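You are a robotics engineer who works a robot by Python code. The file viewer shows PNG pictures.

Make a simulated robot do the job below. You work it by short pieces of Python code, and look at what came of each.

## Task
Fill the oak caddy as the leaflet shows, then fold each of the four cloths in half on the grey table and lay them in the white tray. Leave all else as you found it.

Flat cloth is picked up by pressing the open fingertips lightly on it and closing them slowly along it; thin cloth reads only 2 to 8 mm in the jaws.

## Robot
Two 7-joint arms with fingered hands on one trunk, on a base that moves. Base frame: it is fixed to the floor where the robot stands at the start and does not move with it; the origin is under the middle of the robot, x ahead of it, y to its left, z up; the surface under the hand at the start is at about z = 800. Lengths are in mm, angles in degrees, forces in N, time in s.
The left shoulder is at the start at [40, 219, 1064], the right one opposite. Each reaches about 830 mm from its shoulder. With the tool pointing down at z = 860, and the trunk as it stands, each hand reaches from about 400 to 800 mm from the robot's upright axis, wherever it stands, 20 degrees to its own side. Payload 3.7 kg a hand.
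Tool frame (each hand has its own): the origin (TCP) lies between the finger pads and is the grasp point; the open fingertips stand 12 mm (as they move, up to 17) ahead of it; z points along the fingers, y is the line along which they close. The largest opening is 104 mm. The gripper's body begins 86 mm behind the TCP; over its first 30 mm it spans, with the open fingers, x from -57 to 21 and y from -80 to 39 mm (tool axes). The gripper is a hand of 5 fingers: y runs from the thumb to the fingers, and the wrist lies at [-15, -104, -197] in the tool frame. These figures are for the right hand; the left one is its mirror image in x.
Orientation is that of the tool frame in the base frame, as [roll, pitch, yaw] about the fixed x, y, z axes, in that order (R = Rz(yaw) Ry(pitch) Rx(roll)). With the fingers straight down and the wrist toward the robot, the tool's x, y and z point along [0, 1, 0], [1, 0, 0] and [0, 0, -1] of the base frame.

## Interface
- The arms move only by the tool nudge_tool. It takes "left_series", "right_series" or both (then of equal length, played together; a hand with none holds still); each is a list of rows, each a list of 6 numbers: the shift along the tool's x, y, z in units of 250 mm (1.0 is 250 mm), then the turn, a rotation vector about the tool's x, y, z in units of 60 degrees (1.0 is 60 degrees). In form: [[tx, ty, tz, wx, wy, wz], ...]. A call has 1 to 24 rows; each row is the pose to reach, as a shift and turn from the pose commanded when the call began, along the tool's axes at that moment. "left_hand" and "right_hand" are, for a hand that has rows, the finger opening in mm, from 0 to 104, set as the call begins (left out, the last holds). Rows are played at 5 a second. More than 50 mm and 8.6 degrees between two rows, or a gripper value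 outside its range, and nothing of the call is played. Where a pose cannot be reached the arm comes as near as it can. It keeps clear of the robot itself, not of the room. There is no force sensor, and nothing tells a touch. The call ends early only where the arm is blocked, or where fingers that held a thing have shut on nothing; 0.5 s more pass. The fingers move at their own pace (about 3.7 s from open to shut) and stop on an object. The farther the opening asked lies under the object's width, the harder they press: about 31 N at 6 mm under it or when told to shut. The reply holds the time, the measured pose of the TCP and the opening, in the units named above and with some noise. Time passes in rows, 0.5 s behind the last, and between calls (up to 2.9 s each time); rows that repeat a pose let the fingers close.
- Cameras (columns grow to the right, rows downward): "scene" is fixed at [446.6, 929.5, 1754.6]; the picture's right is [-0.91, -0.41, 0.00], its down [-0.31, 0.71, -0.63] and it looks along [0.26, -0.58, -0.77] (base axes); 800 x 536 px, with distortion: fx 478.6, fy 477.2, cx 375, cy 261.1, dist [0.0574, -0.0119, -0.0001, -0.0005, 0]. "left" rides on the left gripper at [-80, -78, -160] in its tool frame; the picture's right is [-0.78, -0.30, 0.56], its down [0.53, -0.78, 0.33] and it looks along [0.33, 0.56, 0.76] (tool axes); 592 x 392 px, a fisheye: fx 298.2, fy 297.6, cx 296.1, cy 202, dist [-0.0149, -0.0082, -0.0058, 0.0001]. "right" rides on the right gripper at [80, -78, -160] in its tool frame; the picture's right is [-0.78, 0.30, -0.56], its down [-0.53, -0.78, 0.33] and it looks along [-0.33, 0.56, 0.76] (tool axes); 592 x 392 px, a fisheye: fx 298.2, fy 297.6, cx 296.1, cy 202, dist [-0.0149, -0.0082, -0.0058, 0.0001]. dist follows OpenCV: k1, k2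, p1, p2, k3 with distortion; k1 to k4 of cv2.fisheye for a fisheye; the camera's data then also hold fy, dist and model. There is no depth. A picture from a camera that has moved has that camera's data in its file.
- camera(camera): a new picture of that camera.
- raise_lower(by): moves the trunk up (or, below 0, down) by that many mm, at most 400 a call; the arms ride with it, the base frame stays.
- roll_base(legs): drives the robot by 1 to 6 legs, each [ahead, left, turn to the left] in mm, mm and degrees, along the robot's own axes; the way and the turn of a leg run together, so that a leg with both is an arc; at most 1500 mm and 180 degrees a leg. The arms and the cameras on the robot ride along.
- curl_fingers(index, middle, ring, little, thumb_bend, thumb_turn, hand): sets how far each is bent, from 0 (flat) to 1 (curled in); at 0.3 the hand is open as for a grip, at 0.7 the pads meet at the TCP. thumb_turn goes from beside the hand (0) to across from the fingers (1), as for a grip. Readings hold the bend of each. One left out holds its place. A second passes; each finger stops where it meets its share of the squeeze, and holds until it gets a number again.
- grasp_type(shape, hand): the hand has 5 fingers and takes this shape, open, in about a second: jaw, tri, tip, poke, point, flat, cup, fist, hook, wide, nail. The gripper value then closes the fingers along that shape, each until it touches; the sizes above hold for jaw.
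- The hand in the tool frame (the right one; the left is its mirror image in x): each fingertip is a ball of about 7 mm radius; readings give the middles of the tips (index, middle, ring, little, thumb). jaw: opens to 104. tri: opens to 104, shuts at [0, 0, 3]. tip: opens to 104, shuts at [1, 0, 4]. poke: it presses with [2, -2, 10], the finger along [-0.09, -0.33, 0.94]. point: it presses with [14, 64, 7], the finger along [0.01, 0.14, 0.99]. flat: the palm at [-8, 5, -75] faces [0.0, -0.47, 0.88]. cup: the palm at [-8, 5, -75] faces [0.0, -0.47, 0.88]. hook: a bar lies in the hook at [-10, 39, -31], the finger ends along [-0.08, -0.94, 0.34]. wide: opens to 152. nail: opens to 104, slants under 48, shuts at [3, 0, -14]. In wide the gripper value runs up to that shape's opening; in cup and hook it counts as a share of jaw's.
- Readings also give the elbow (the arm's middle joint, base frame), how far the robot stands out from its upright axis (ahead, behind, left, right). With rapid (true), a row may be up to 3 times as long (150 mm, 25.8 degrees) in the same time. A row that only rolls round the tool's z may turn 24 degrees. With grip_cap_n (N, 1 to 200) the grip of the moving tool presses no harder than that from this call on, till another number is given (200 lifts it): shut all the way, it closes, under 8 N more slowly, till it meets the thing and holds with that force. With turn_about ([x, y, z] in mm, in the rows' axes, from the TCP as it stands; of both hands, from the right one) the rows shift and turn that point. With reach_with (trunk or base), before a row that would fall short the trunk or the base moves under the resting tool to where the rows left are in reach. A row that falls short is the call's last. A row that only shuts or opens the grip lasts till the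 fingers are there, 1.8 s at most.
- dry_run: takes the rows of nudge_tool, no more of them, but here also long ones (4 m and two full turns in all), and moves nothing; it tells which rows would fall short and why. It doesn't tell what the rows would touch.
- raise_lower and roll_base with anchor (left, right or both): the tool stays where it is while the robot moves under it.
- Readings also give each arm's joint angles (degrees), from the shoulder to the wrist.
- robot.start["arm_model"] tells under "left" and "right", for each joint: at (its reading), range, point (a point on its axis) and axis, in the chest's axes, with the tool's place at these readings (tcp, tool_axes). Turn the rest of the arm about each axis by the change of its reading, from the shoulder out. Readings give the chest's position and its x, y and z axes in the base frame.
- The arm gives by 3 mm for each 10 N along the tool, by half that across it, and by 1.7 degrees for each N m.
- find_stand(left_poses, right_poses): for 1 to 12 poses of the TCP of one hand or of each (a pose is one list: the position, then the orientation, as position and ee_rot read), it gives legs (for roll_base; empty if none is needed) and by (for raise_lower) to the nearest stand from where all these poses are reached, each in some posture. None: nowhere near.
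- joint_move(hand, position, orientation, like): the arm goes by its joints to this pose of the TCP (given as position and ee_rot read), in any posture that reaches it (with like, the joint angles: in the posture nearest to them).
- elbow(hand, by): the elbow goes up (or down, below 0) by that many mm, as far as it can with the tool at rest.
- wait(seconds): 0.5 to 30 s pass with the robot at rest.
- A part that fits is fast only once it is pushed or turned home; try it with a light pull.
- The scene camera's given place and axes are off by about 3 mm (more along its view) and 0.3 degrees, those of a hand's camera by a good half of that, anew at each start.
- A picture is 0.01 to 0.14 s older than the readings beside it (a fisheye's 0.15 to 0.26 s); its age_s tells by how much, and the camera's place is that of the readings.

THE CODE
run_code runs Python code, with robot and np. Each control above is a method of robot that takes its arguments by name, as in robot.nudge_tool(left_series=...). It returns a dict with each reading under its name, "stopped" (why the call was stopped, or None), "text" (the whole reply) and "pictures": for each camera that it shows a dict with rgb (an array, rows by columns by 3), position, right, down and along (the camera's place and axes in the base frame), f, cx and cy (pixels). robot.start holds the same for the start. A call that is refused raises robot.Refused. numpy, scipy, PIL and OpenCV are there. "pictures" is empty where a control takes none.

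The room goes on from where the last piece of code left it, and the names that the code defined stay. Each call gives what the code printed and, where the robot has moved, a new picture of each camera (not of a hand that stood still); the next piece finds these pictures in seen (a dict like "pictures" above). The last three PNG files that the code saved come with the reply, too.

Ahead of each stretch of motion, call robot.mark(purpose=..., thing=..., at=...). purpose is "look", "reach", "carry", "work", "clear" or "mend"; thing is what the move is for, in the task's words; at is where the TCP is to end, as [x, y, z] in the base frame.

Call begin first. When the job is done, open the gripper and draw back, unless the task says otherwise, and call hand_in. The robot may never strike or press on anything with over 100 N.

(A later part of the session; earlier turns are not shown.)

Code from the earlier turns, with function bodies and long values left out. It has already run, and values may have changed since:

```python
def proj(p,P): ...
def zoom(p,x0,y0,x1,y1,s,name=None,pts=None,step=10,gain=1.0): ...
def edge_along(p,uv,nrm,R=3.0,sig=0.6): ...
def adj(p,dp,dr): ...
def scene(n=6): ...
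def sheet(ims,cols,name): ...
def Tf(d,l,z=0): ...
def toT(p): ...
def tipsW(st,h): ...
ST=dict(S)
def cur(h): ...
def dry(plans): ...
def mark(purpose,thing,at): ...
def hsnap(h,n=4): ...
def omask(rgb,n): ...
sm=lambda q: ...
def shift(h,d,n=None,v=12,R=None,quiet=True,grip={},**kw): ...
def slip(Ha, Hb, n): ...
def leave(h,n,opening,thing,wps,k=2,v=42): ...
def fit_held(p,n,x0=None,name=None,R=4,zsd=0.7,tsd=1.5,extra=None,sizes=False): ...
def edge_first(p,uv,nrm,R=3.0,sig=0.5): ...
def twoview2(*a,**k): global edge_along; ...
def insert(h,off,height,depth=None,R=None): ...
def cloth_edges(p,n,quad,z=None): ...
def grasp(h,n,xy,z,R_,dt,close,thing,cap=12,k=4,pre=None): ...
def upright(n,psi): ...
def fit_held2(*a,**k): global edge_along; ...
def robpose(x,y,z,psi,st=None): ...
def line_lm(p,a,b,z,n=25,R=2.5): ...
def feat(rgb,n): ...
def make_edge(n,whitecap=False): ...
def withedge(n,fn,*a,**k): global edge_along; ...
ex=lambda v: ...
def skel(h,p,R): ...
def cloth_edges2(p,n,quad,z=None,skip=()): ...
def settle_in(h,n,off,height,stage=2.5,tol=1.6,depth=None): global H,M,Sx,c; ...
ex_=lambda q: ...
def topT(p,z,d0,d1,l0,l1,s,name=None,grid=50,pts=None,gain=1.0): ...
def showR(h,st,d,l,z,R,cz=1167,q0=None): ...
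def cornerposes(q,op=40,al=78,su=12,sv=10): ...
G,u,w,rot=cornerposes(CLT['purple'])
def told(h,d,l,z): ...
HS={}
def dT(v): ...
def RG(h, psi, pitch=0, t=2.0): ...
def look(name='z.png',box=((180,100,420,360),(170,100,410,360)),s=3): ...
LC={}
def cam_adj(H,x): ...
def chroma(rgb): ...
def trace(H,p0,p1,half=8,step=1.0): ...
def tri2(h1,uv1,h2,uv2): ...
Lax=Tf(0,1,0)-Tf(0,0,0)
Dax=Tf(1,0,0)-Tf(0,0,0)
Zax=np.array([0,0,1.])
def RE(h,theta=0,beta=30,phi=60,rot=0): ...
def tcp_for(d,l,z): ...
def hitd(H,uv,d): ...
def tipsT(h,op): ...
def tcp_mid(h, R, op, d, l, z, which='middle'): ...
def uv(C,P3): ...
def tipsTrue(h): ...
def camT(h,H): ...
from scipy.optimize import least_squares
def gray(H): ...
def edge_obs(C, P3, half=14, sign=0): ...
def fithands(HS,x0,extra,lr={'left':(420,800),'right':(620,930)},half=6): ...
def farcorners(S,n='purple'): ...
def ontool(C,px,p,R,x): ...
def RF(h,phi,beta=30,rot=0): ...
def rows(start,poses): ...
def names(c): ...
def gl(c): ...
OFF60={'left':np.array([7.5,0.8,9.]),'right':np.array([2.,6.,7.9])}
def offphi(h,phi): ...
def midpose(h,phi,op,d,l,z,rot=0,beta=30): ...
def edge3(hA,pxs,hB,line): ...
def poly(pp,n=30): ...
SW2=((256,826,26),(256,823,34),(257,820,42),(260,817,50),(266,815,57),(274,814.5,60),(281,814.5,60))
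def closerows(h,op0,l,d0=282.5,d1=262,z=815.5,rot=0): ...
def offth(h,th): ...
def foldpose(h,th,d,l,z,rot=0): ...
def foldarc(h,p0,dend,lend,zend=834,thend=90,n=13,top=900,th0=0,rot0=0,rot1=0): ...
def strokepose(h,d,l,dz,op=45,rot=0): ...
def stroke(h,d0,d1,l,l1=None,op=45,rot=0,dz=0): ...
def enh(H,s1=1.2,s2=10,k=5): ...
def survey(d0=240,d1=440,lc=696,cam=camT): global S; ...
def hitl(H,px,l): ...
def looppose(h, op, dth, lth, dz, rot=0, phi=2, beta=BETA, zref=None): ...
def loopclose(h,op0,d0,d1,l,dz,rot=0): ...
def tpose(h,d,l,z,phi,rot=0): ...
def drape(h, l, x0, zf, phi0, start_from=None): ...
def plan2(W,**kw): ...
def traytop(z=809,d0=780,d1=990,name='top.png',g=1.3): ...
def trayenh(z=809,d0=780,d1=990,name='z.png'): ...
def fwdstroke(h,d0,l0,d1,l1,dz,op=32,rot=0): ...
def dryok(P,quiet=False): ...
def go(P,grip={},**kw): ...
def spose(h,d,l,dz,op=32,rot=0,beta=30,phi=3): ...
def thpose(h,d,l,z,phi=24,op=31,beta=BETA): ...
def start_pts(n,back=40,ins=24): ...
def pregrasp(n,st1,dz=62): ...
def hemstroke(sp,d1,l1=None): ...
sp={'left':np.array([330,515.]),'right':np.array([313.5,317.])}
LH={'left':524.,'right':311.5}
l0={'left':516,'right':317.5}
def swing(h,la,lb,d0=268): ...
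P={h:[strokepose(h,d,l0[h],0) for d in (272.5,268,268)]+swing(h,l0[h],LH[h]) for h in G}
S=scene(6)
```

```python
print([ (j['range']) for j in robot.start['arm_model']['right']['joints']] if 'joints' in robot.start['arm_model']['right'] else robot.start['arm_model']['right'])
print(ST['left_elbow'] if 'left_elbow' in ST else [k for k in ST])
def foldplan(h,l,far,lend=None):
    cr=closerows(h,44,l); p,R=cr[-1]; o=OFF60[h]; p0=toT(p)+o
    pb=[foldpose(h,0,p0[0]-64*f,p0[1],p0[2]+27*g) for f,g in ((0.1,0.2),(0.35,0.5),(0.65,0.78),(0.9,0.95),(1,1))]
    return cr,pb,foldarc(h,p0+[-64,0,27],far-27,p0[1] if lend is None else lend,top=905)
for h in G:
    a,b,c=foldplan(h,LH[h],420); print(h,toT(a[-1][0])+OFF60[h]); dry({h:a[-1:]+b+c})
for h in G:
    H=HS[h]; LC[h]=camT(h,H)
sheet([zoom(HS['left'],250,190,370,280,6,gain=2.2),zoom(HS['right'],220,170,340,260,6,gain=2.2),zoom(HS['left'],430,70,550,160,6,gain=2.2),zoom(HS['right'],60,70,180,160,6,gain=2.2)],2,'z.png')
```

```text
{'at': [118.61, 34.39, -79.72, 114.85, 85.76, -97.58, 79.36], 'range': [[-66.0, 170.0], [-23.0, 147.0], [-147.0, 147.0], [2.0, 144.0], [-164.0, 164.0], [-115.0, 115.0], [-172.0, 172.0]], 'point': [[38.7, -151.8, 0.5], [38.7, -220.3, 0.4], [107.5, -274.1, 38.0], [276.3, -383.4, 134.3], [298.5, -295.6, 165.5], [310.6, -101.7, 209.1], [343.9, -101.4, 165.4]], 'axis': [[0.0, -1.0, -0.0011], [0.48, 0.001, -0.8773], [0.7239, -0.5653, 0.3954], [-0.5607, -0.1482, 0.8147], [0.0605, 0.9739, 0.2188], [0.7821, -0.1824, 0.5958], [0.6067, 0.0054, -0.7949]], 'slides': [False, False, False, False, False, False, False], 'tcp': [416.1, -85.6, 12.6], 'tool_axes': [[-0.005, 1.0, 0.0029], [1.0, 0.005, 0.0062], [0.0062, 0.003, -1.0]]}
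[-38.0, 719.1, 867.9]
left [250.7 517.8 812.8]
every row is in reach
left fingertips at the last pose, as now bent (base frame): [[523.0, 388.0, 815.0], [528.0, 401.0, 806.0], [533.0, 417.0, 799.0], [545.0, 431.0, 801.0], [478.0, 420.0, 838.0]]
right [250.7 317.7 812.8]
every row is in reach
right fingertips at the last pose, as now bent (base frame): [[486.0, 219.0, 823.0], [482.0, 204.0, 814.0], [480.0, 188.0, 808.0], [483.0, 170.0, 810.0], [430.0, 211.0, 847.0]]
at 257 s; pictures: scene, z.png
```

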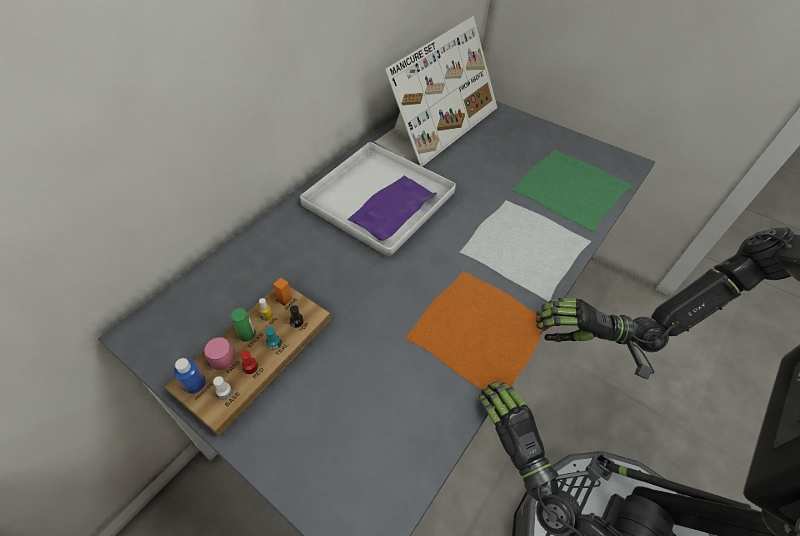

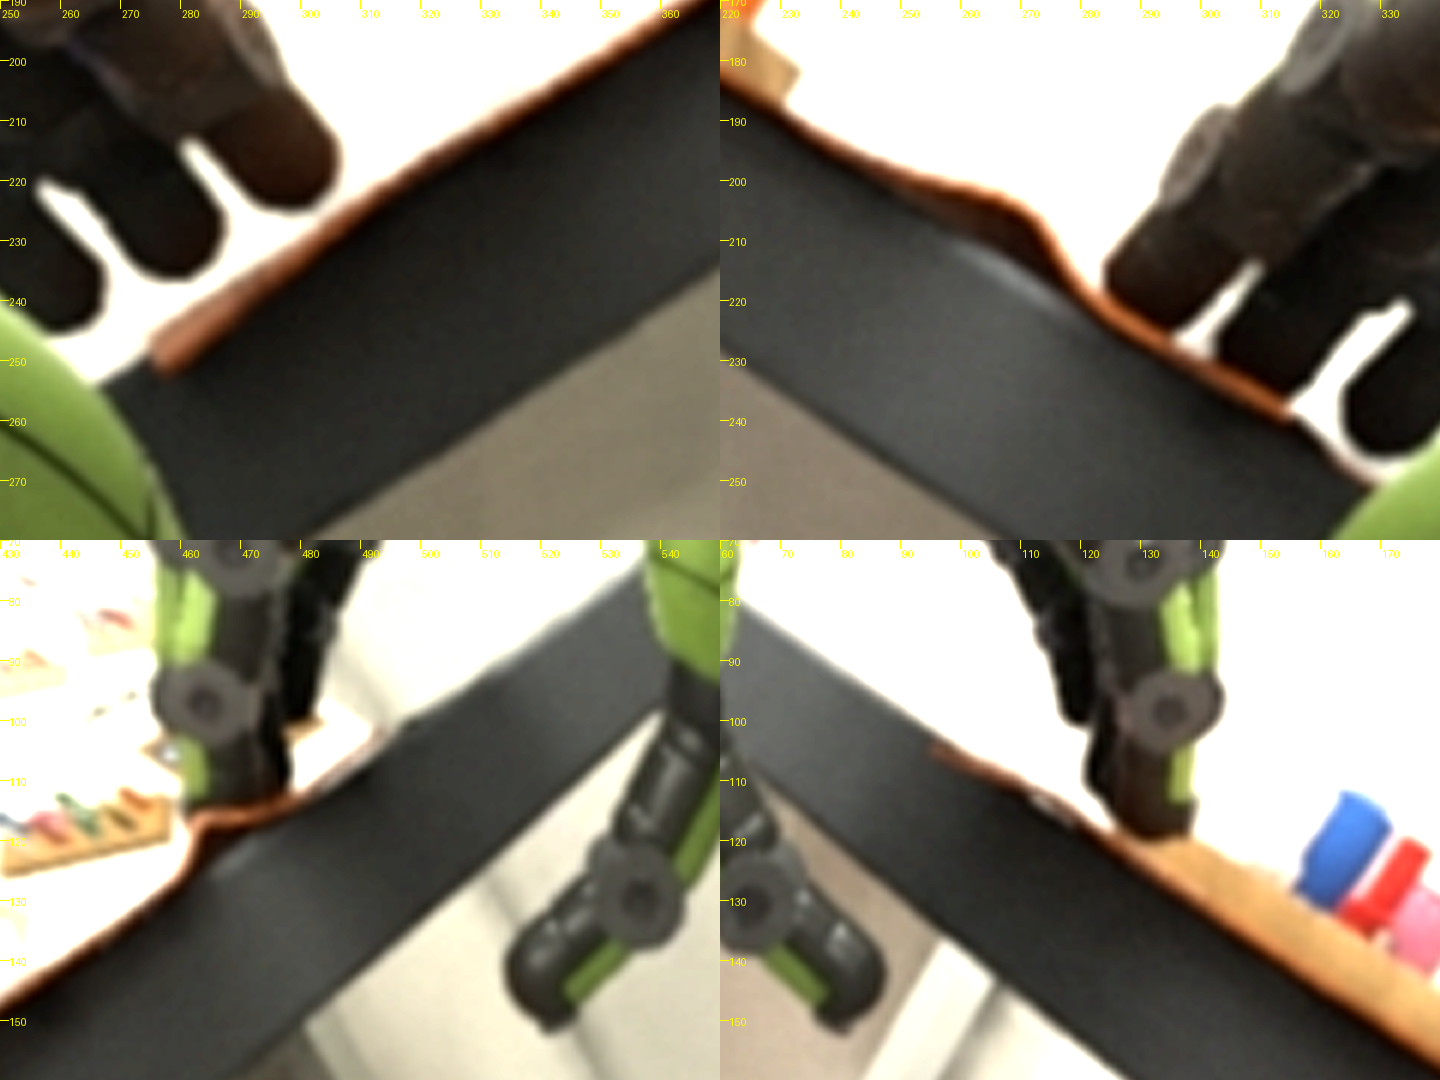

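```python
def edgefit(h,H,lr,o0,show=None):
    # camera offset (d,z) from the lower and upper front edge of the table top
    o=np.array(o0,float); out=[]
    for k in range(4):
        c=adj(H,Dax*o[0]+Lax*o[1]+Zax*o[2],np.zeros(3))
        W=np.array([Tf(260.5,l,778) for l in np.arange(lr[0],lr[1],4.)]); uv=proj(c,W); t=proj(c,W+Lax*.2)-uv; t/=np.linalg.norm(t,axis=1)[:,None]; nn=np.c_[t[:,1],-t[:,0]]
        e,st,_=edge_along(H,uv,nn,R=12 if k==0 else 4); g=st>10
        def rr(x):
            c=adj(H,Dax*o[0]+Lax*o[1]+Zax*x[0],np.zeros(3)); return ((proj(c,W[g])-e[g])*nn[g]).sum(1)
        s=least_squares(rr,[o[2]],loss='soft_l1',f_scale=.5); o[2]=s.x[0]
    return o,g.sum(),np.median(abs(s.fun))
print(edgefit('left',HS['left'],(380,485),OFF60['left']))
print(edgefit('right',HS['right'],(350,455),[0,3,1]))
print({h:toT(HS[h]['position']) for h in G})
tp={h:np.array(tipsW(ST,h)) for h in G}
print({h:np.round([toT(p) for p in tp[h]],1) for h in G})
LC['left']=adj(HS['left'],Dax*7.5+Lax*.8+Zax*9,np.zeros(3))
sheet([zoom(S,525,285,585,350,10,pts=proj(S,tp['right']),gain=1.6),zoom(LC['left'],440,70,560,160,6,pts=proj(LC['left'],tp['right']),gain=2)],2,'z.png')
```

```text
(array([ 7.5,  0.8, 10.1]), np.int64(27), np.float64(0.21745306338084763))
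(array([0. , 3. , 3.1]), np.int64(27), np.float64(0.09689638577657375))
{'left': array([ 58.6, 542.6, 794.2]), 'right': array([ 62. , 285.6, 796.9])}
{'left': array([[265.5, 508.8, 804.9],
       [274. , 523.3, 805.8],
       [280.2, 539.7, 806.7],
       [278. , 555.5, 815.1],
       [241.4, 528.9, 753.2]]), 'right': array([[269. , 320.8, 809.9],
       [276.4, 305.8, 810.1],
       [282.6, 289.1, 811.3],
       [281.6, 272.7, 819.4],
       [244.7, 300. , 757.3]])}
at 257 s; pictures: z.png
```

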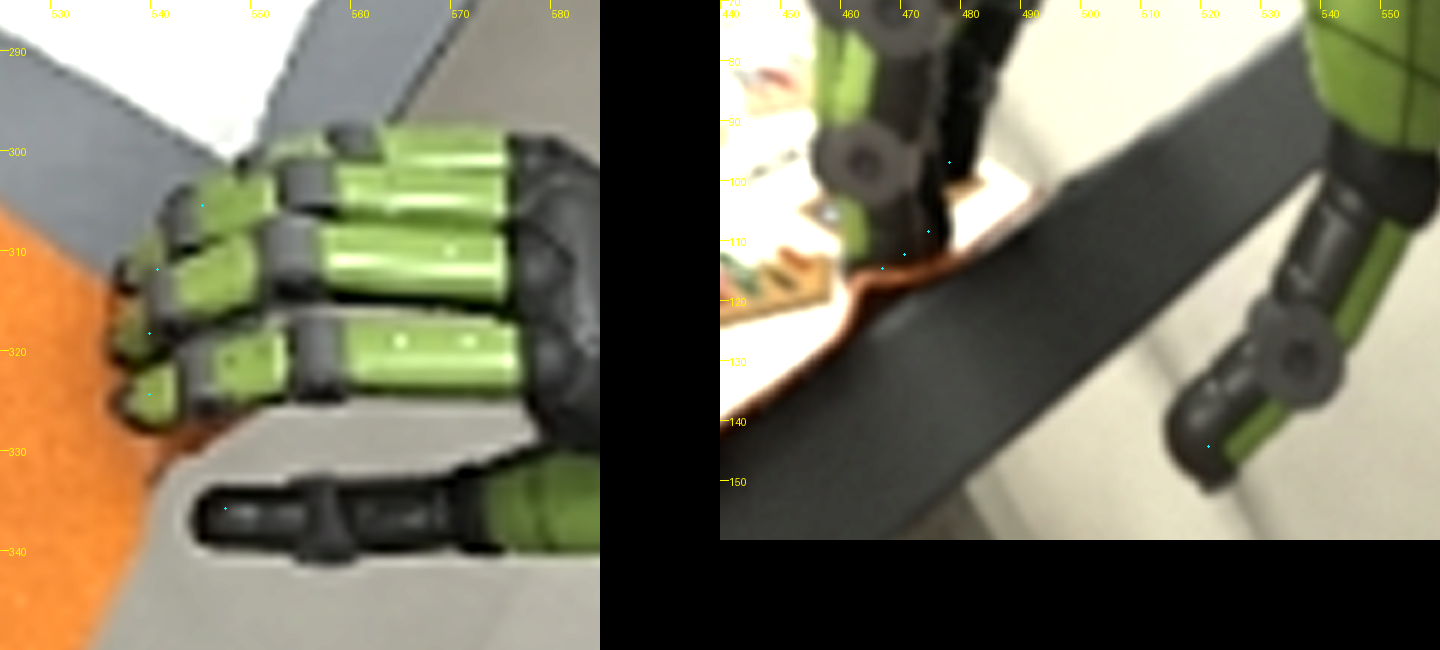

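```python
OFF60_old={h:OFF60[h].copy() for h in G}
OFF60['right']=np.array([0,1.5,2.]); OFF60['left']=np.array([7.5,0.8,9.6]); OFF=dict(OFF60)
P={'left':[midpose('left',60,45,d,524,z) for d,z in ((282,811),(282,809.8),(279,809.8),(275,809.8),(272,809.8),(271.5,809.8))],
   'right':[midpose('right',60,45,d,l,z) for d,l,z in ((278,307,809.3),(276.5,307,809.8),(273,307,809.8),(268.5,307,809.8),(265,307,809.8),(264.5,307,809.8))]}
mark('mend','orange cloth',P['right'][-1][0])
go(P)
S=scene(6); topT(S,805,200,580,230,600,3,'top.png',grid=25,gain=1.3)
look()
```

```text
t 258.2 rows 6
left T [244.4 522.5 777.6] W [364.3 447.2 777.6] psi -29.9 lean 60.0 grip 45.3 q [-18, 9, -7, 97, -43, 30, 48]
right T [243.6 305.9 785.8] W [310.8 237.3 785.8] psi 30.0 lean 60.2 grip 45.0 q [24, 49, -84, 98, -100, -52, 143]
at 258 s; pictures: scene, right, left, top.png, z.png
```

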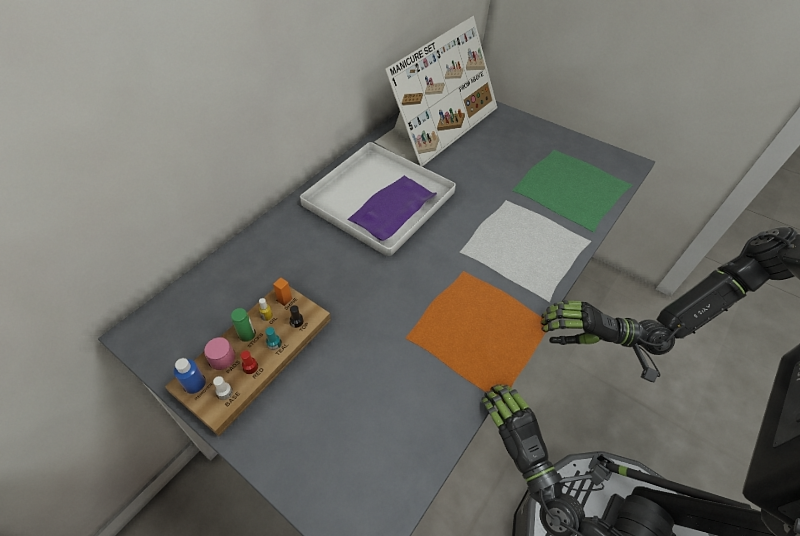

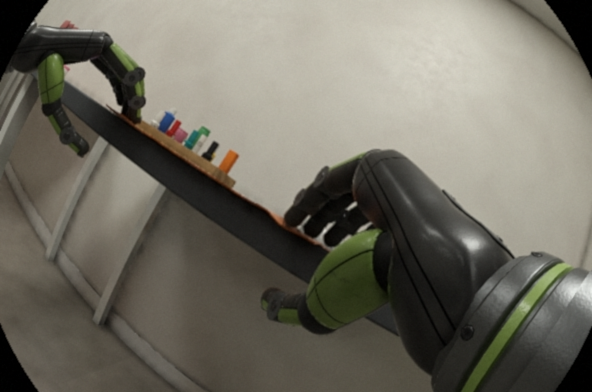

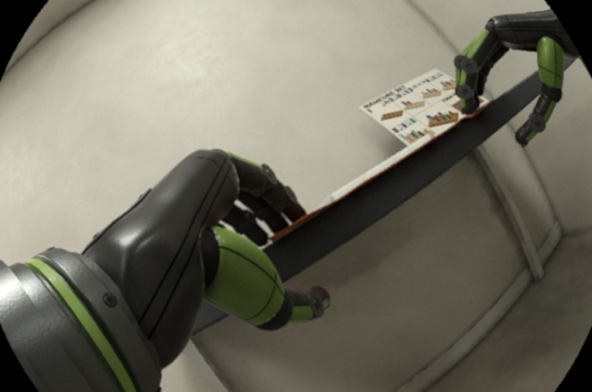

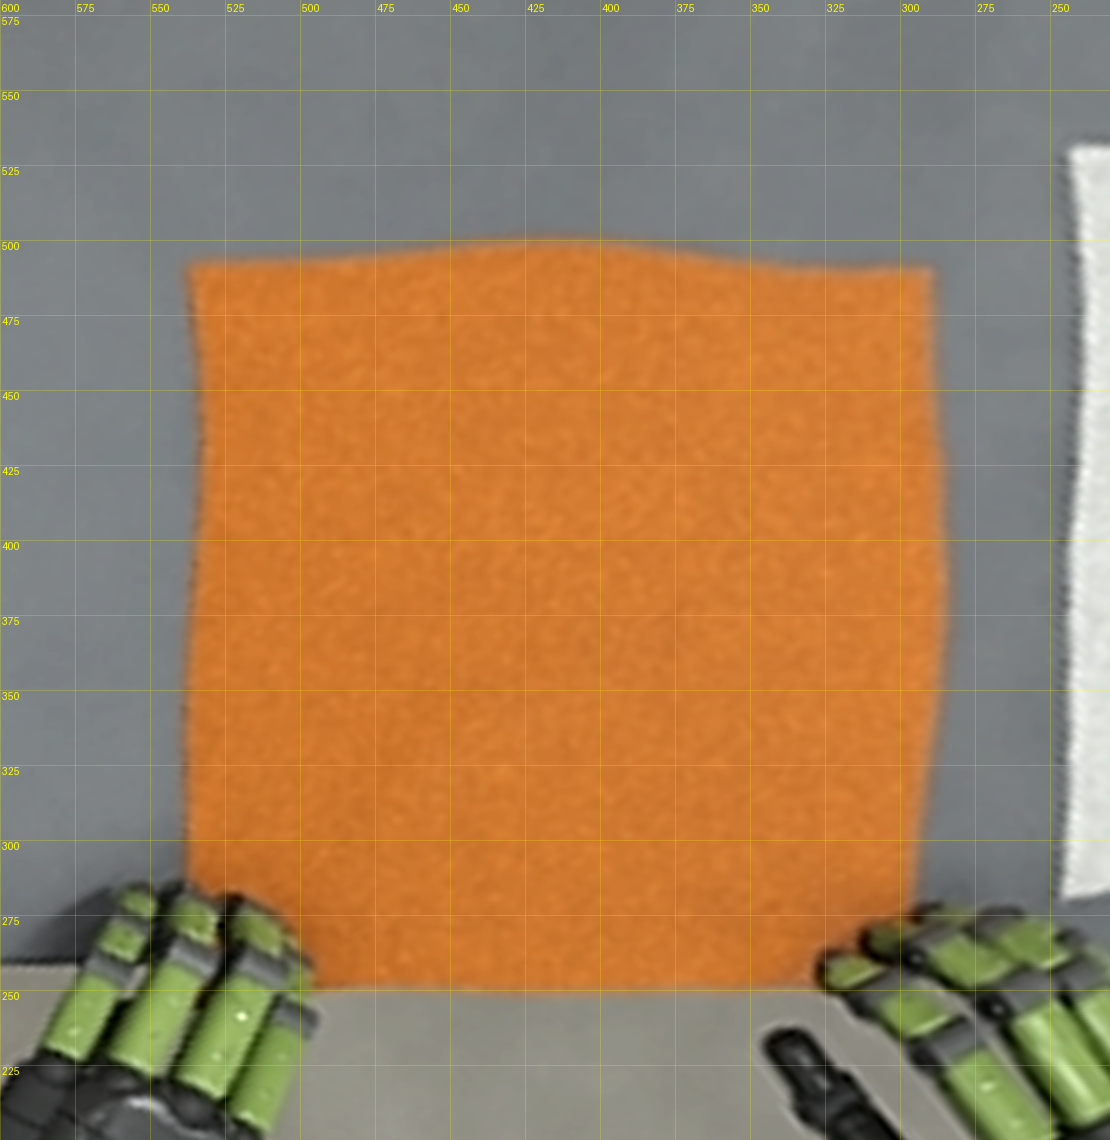

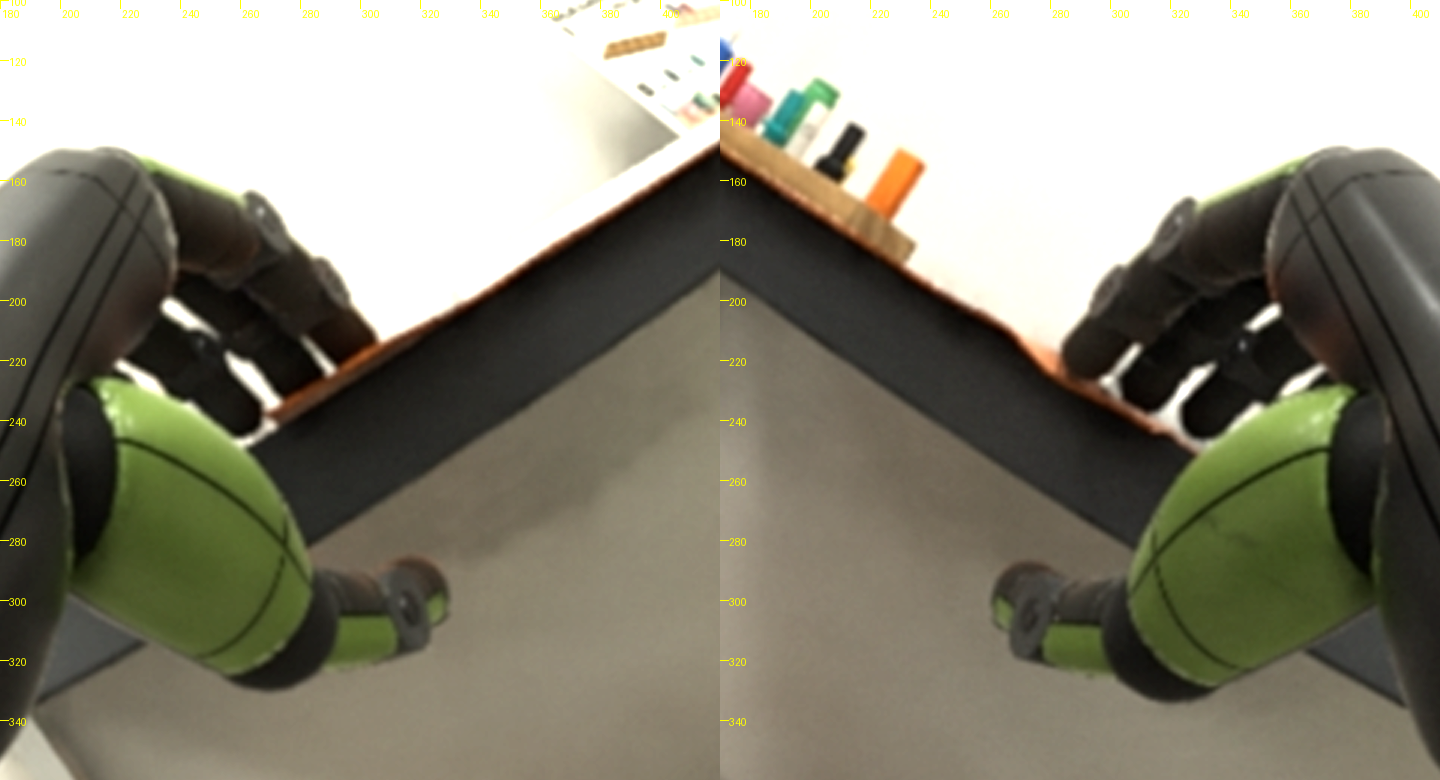

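```python
def closeto(h,d0,d1,l0,l1,z0=814.5,z1=813.5,n=8):
    out=[]
    for i in range(n):
        op=max(0,45-5.6*(i+1)-0.2*(i==n-1)); f=1-op/45; g=min(1,(i+1)/(n-1))
        out.append(midpose(h,60,op,d0+(d1-d0)*g,l0+(l1-l0)*g,z0+(z1-z0)*f+1.5*np.sin(np.pi*f)))
    return out+[out[-1]]*2
P={'left':closeto('left',273,264.5,524,524),'right':closeto('right',266,265,307,310)}
for h in G: print([np.round(toT(p+R@tipsT(h,max(0,45-5.6*(i+1)))['thumb'])+OFF60[h],1).tolist() for i,(p,R) in enumerate(P[h])])
mark('reach','orange cloth',P['right'][-1][0])
go(P,{'left':0,'right':0})
S=scene(6); topT(S,805,200,580,230,600,3,'top.png',grid=25,gain=1.3)
look()
```

```text
[[242.0, 528.5, 768.9], [243.3, 527.1, 774.1], [244.5, 525.7, 779.1], [245.7, 524.3, 784.0], [246.9, 522.9, 788.6], [248.1, 521.5, 793.0], [249.3, 520.1, 797.2], [251.8, 518.6, 801.5], [251.8, 518.6, 801.5], [251.8, 518.6, 801.5]]
[[236.1, 303.0, 768.9], [238.4, 304.8, 774.1], [240.7, 306.6, 779.1], [243.0, 308.4, 784.0], [245.2, 310.3, 788.6], [247.5, 312.1, 793.0], [249.8, 313.9, 797.2], [252.3, 315.4, 801.5], [252.3, 315.4, 801.5], [252.3, 315.4, 801.5]]
  ! left off by [-0.9  1.   2.4] 0.2 deg
  ! right off by [-2.7 -0.1 -0.1] 0.2 deg
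t 260.7 rows 10
left T [244.5 517.8 802.1] W [363.3 442.6 802.1] psi -30.1 lean 60.2 grip 0.0 q [-19, 11, -9, 102, -44, 24, 51]
right T [251.1 313.9 807.2] W [320.  243.3 807.2] psi 30.1 lean 59.8 grip 3.6 q [25, 50, -83, 102, -96, -49, 139]
at 262 s; pictures: scene, right, left, top.png, z.png
```

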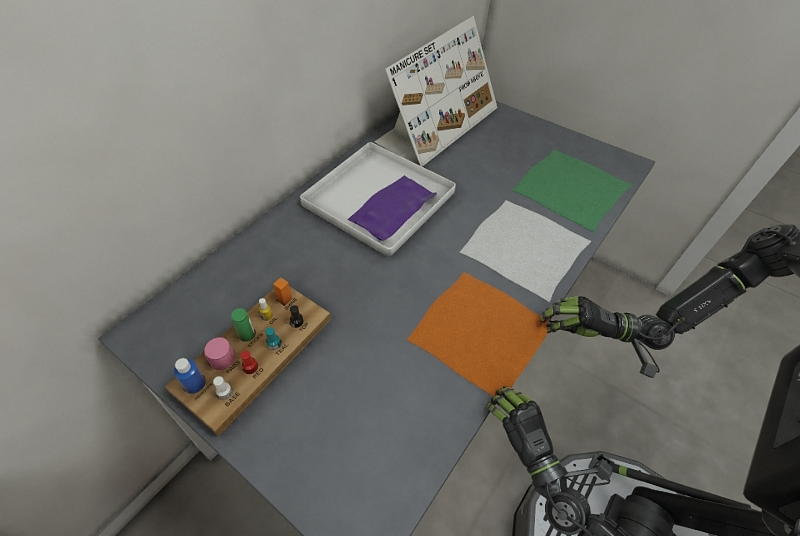

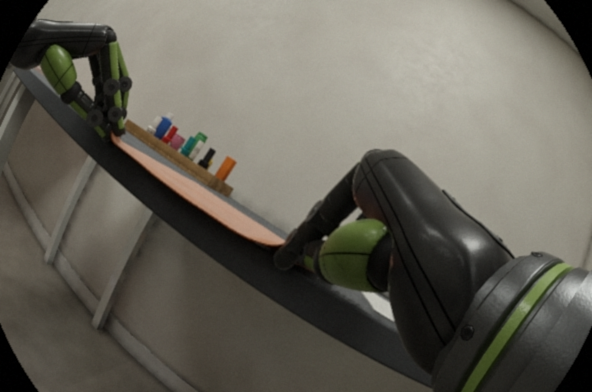

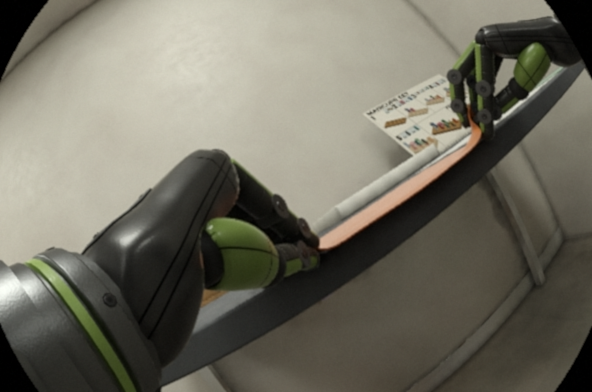

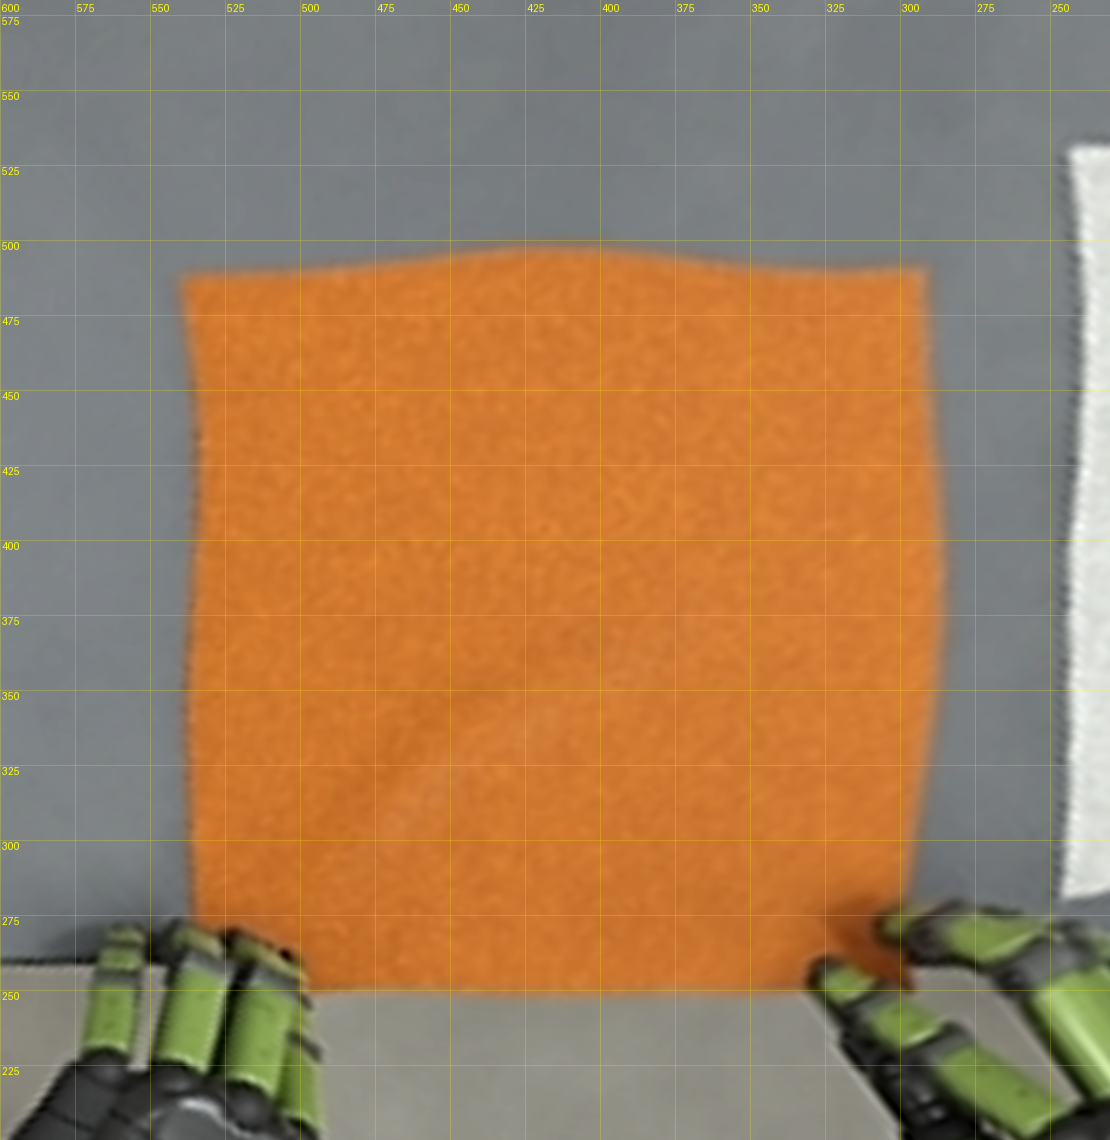

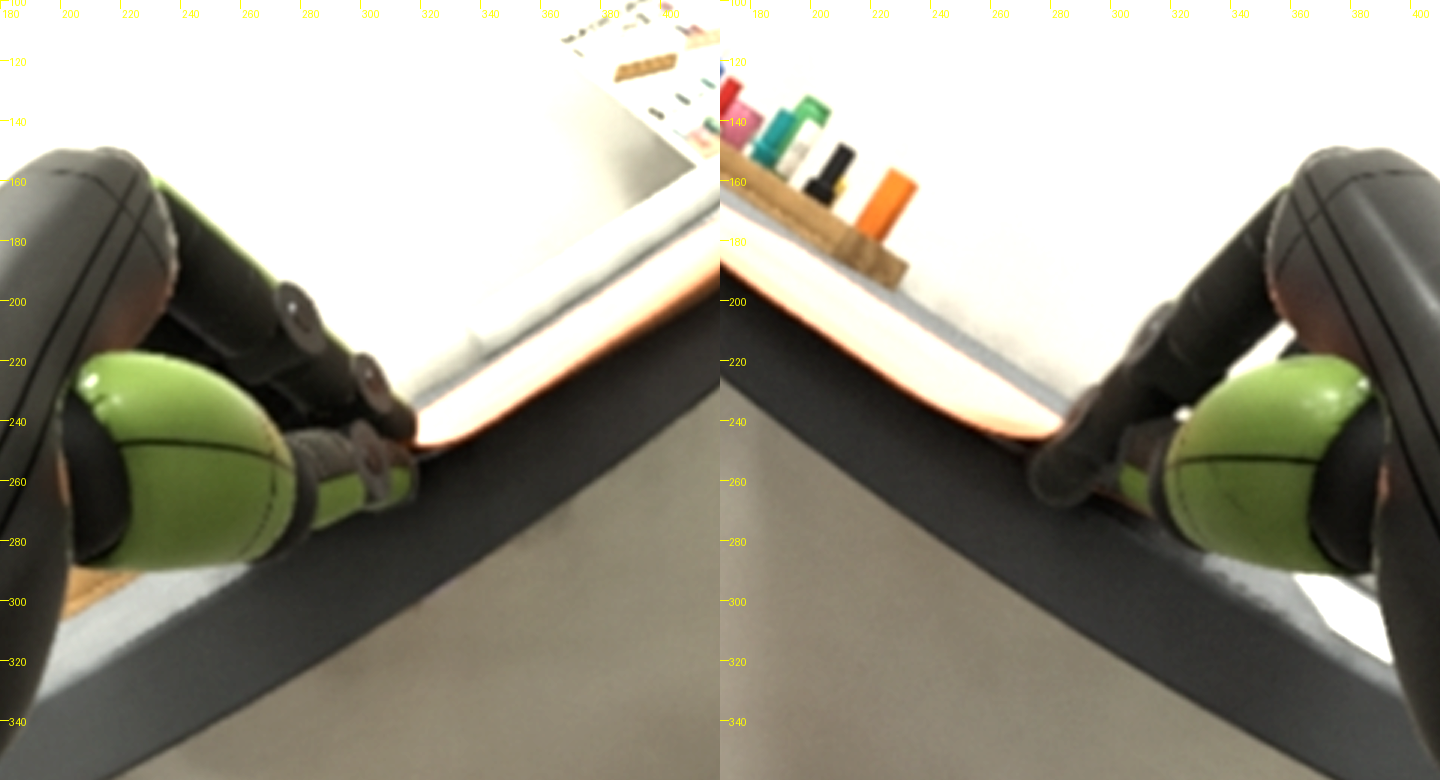

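```python
sheet([zoom(HS['left'],260,200,360,290,7,gain=2.6),zoom(HS['right'],240,200,340,290,7,gain=2.6),zoom(HS['left'],440,70,540,160,7,gain=2.6),zoom(HS['right'],70,70,170,160,7,gain=2.6)],2,'z.png')
for h in G: print(h,np.round([toT(p)+OFF60[h] for p in tipsW(ST,h)],1).tolist())
sheet([zoom(S,525,290,585,350,11,gain=2),zoom(S,475,370,535,430,11,gain=2)],2,'top.png')
```

```text
left [[255.3, 508.4, 815.1], [262.7, 524.9, 811.9], [264.8, 542.8, 814.0], [264.7, 560.9, 818.5], [253.1, 516.2, 807.3]]
right [[254.1, 323.6, 810.8], [270.4, 313.7, 828.9], [268.6, 295.1, 816.1], [268.1, 275.5, 824.2], [252.3, 315.3, 804.3]]
at 262 s; pictures: z.png, top.png
```

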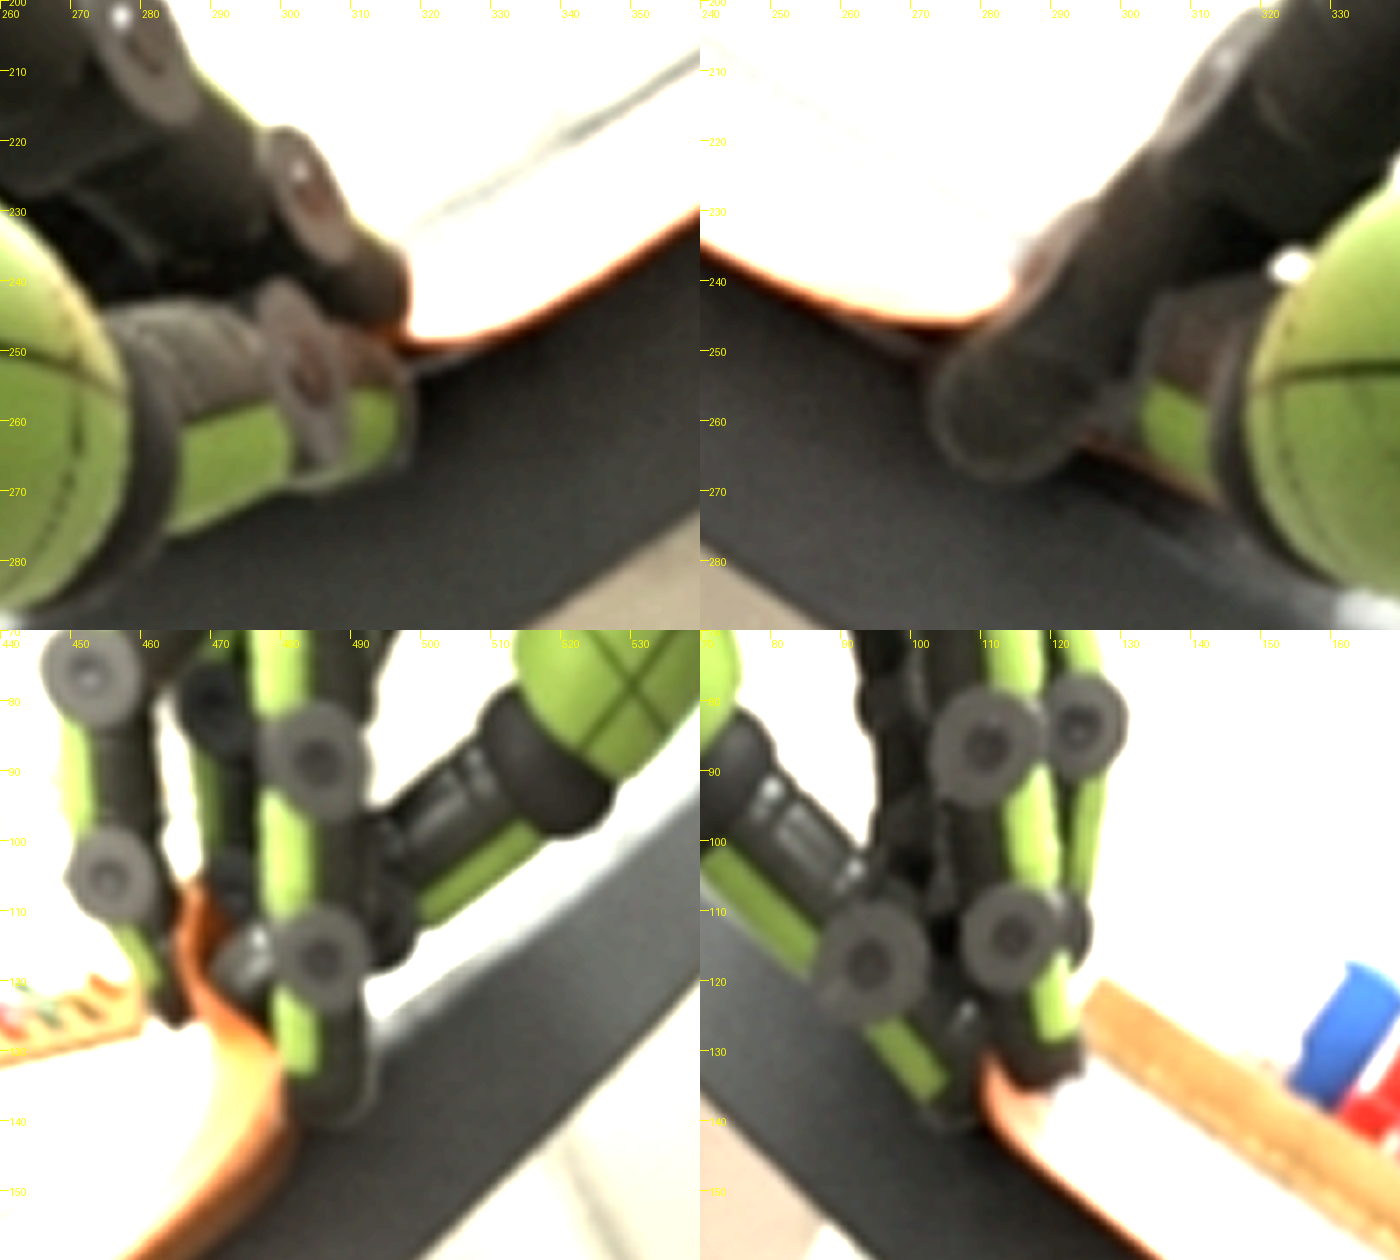

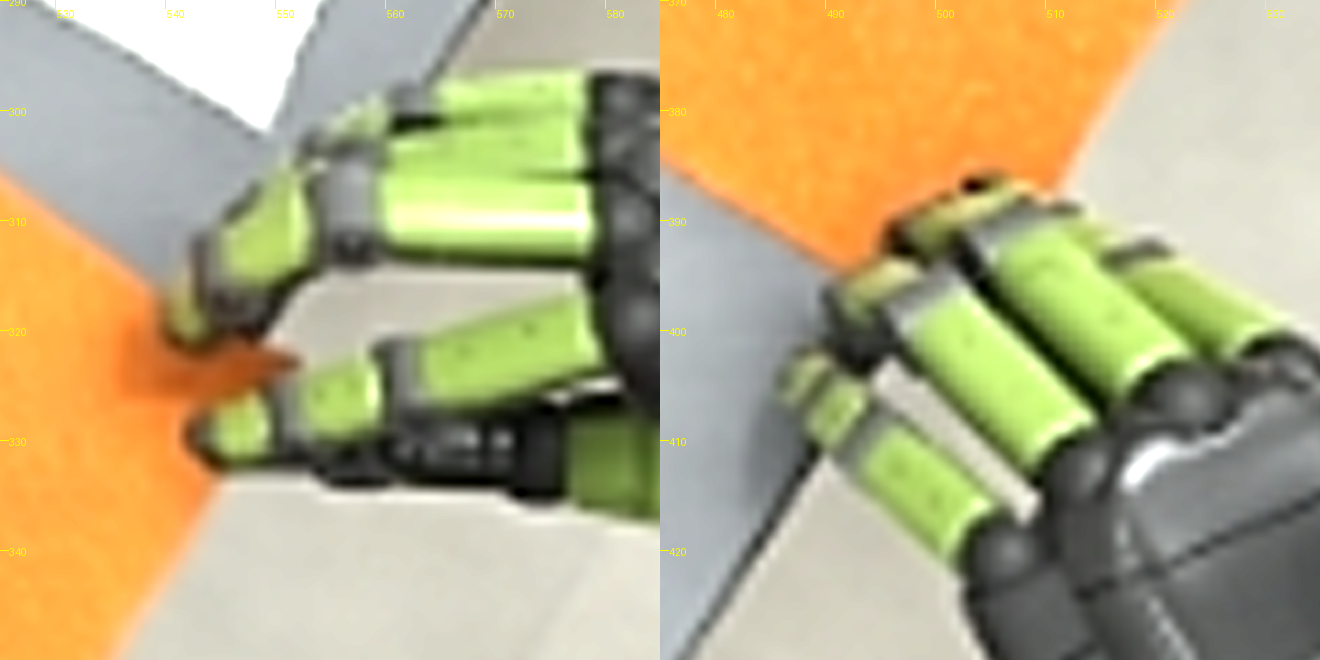

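```python
r=robot.camera(camera='right'); print([k for k in r]); print(r['text'][:1500])
```

```text
['stopped', 'text', 'taken', 'pictures']
taken
at 263 s; pictures: none, as the robot has not moved
```

```python
def shift(h,dd,dl,dz,base=None):
    p,R=cur(h) if base is None else base; return (p+Dax*dd+Lax*dl+Zax*dz,R)
P={'left':[shift('left',-d,0,z) for d,z in ((2,1.5),(7,3),(12,4),(13,4))],'right':[shift('right',-d,0,z) for d,z in ((4,1.5),(10,3),(15,4),(17,4))]}
mark('work','orange cloth',P['right'][-1][0])
go(P)
S=scene(6); topT(S,805,200,580,230,600,3,'top.png',grid=25,gain=1.3)
for h in G: hsnap(h,1); HS[h]=hsnap(h,4)
sheet([zoom(HS['left'],260,200,360,290,7,gain=2.2),zoom(HS['right'],240,200,340,290,7,gain=2.2),zoom(HS['left'],440,70,540,160,7,gain=2.2),zoom(HS['right'],70,70,170,160,7,gain=2.2)],2,'z.png')
for h in G: print(h,np.round([toT(p)+OFF60[h] for p in tipsW(ST,h)],1).tolist())
```

```text
t 265.2 rows 4
left T [232.7 517.3 803. ] W [351.7 445.  803. ] psi -30.0 lean 59.9 grip 0.0 q [-21, 10, -8, 104, -46, 25, 53]
right T [237.2 314.7 810.9] W [306.7 247.4 810.9] psi 30.0 lean 59.9 grip 0.0 q [24, 51, -83, 105, -96, -50, 137]
left [[244.0, 508.6, 817.4], [247.3, 526.3, 809.1], [252.9, 542.1, 811.2], [253.0, 560.4, 819.4], [239.5, 513.6, 808.1]]
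right [[236.1, 319.0, 810.5], [253.6, 313.5, 830.3], [253.3, 294.4, 817.7], [253.2, 276.7, 825.9], [244.6, 311.0, 820.3]]
at 267 s; pictures: scene, right, left, top.png, z.png
```

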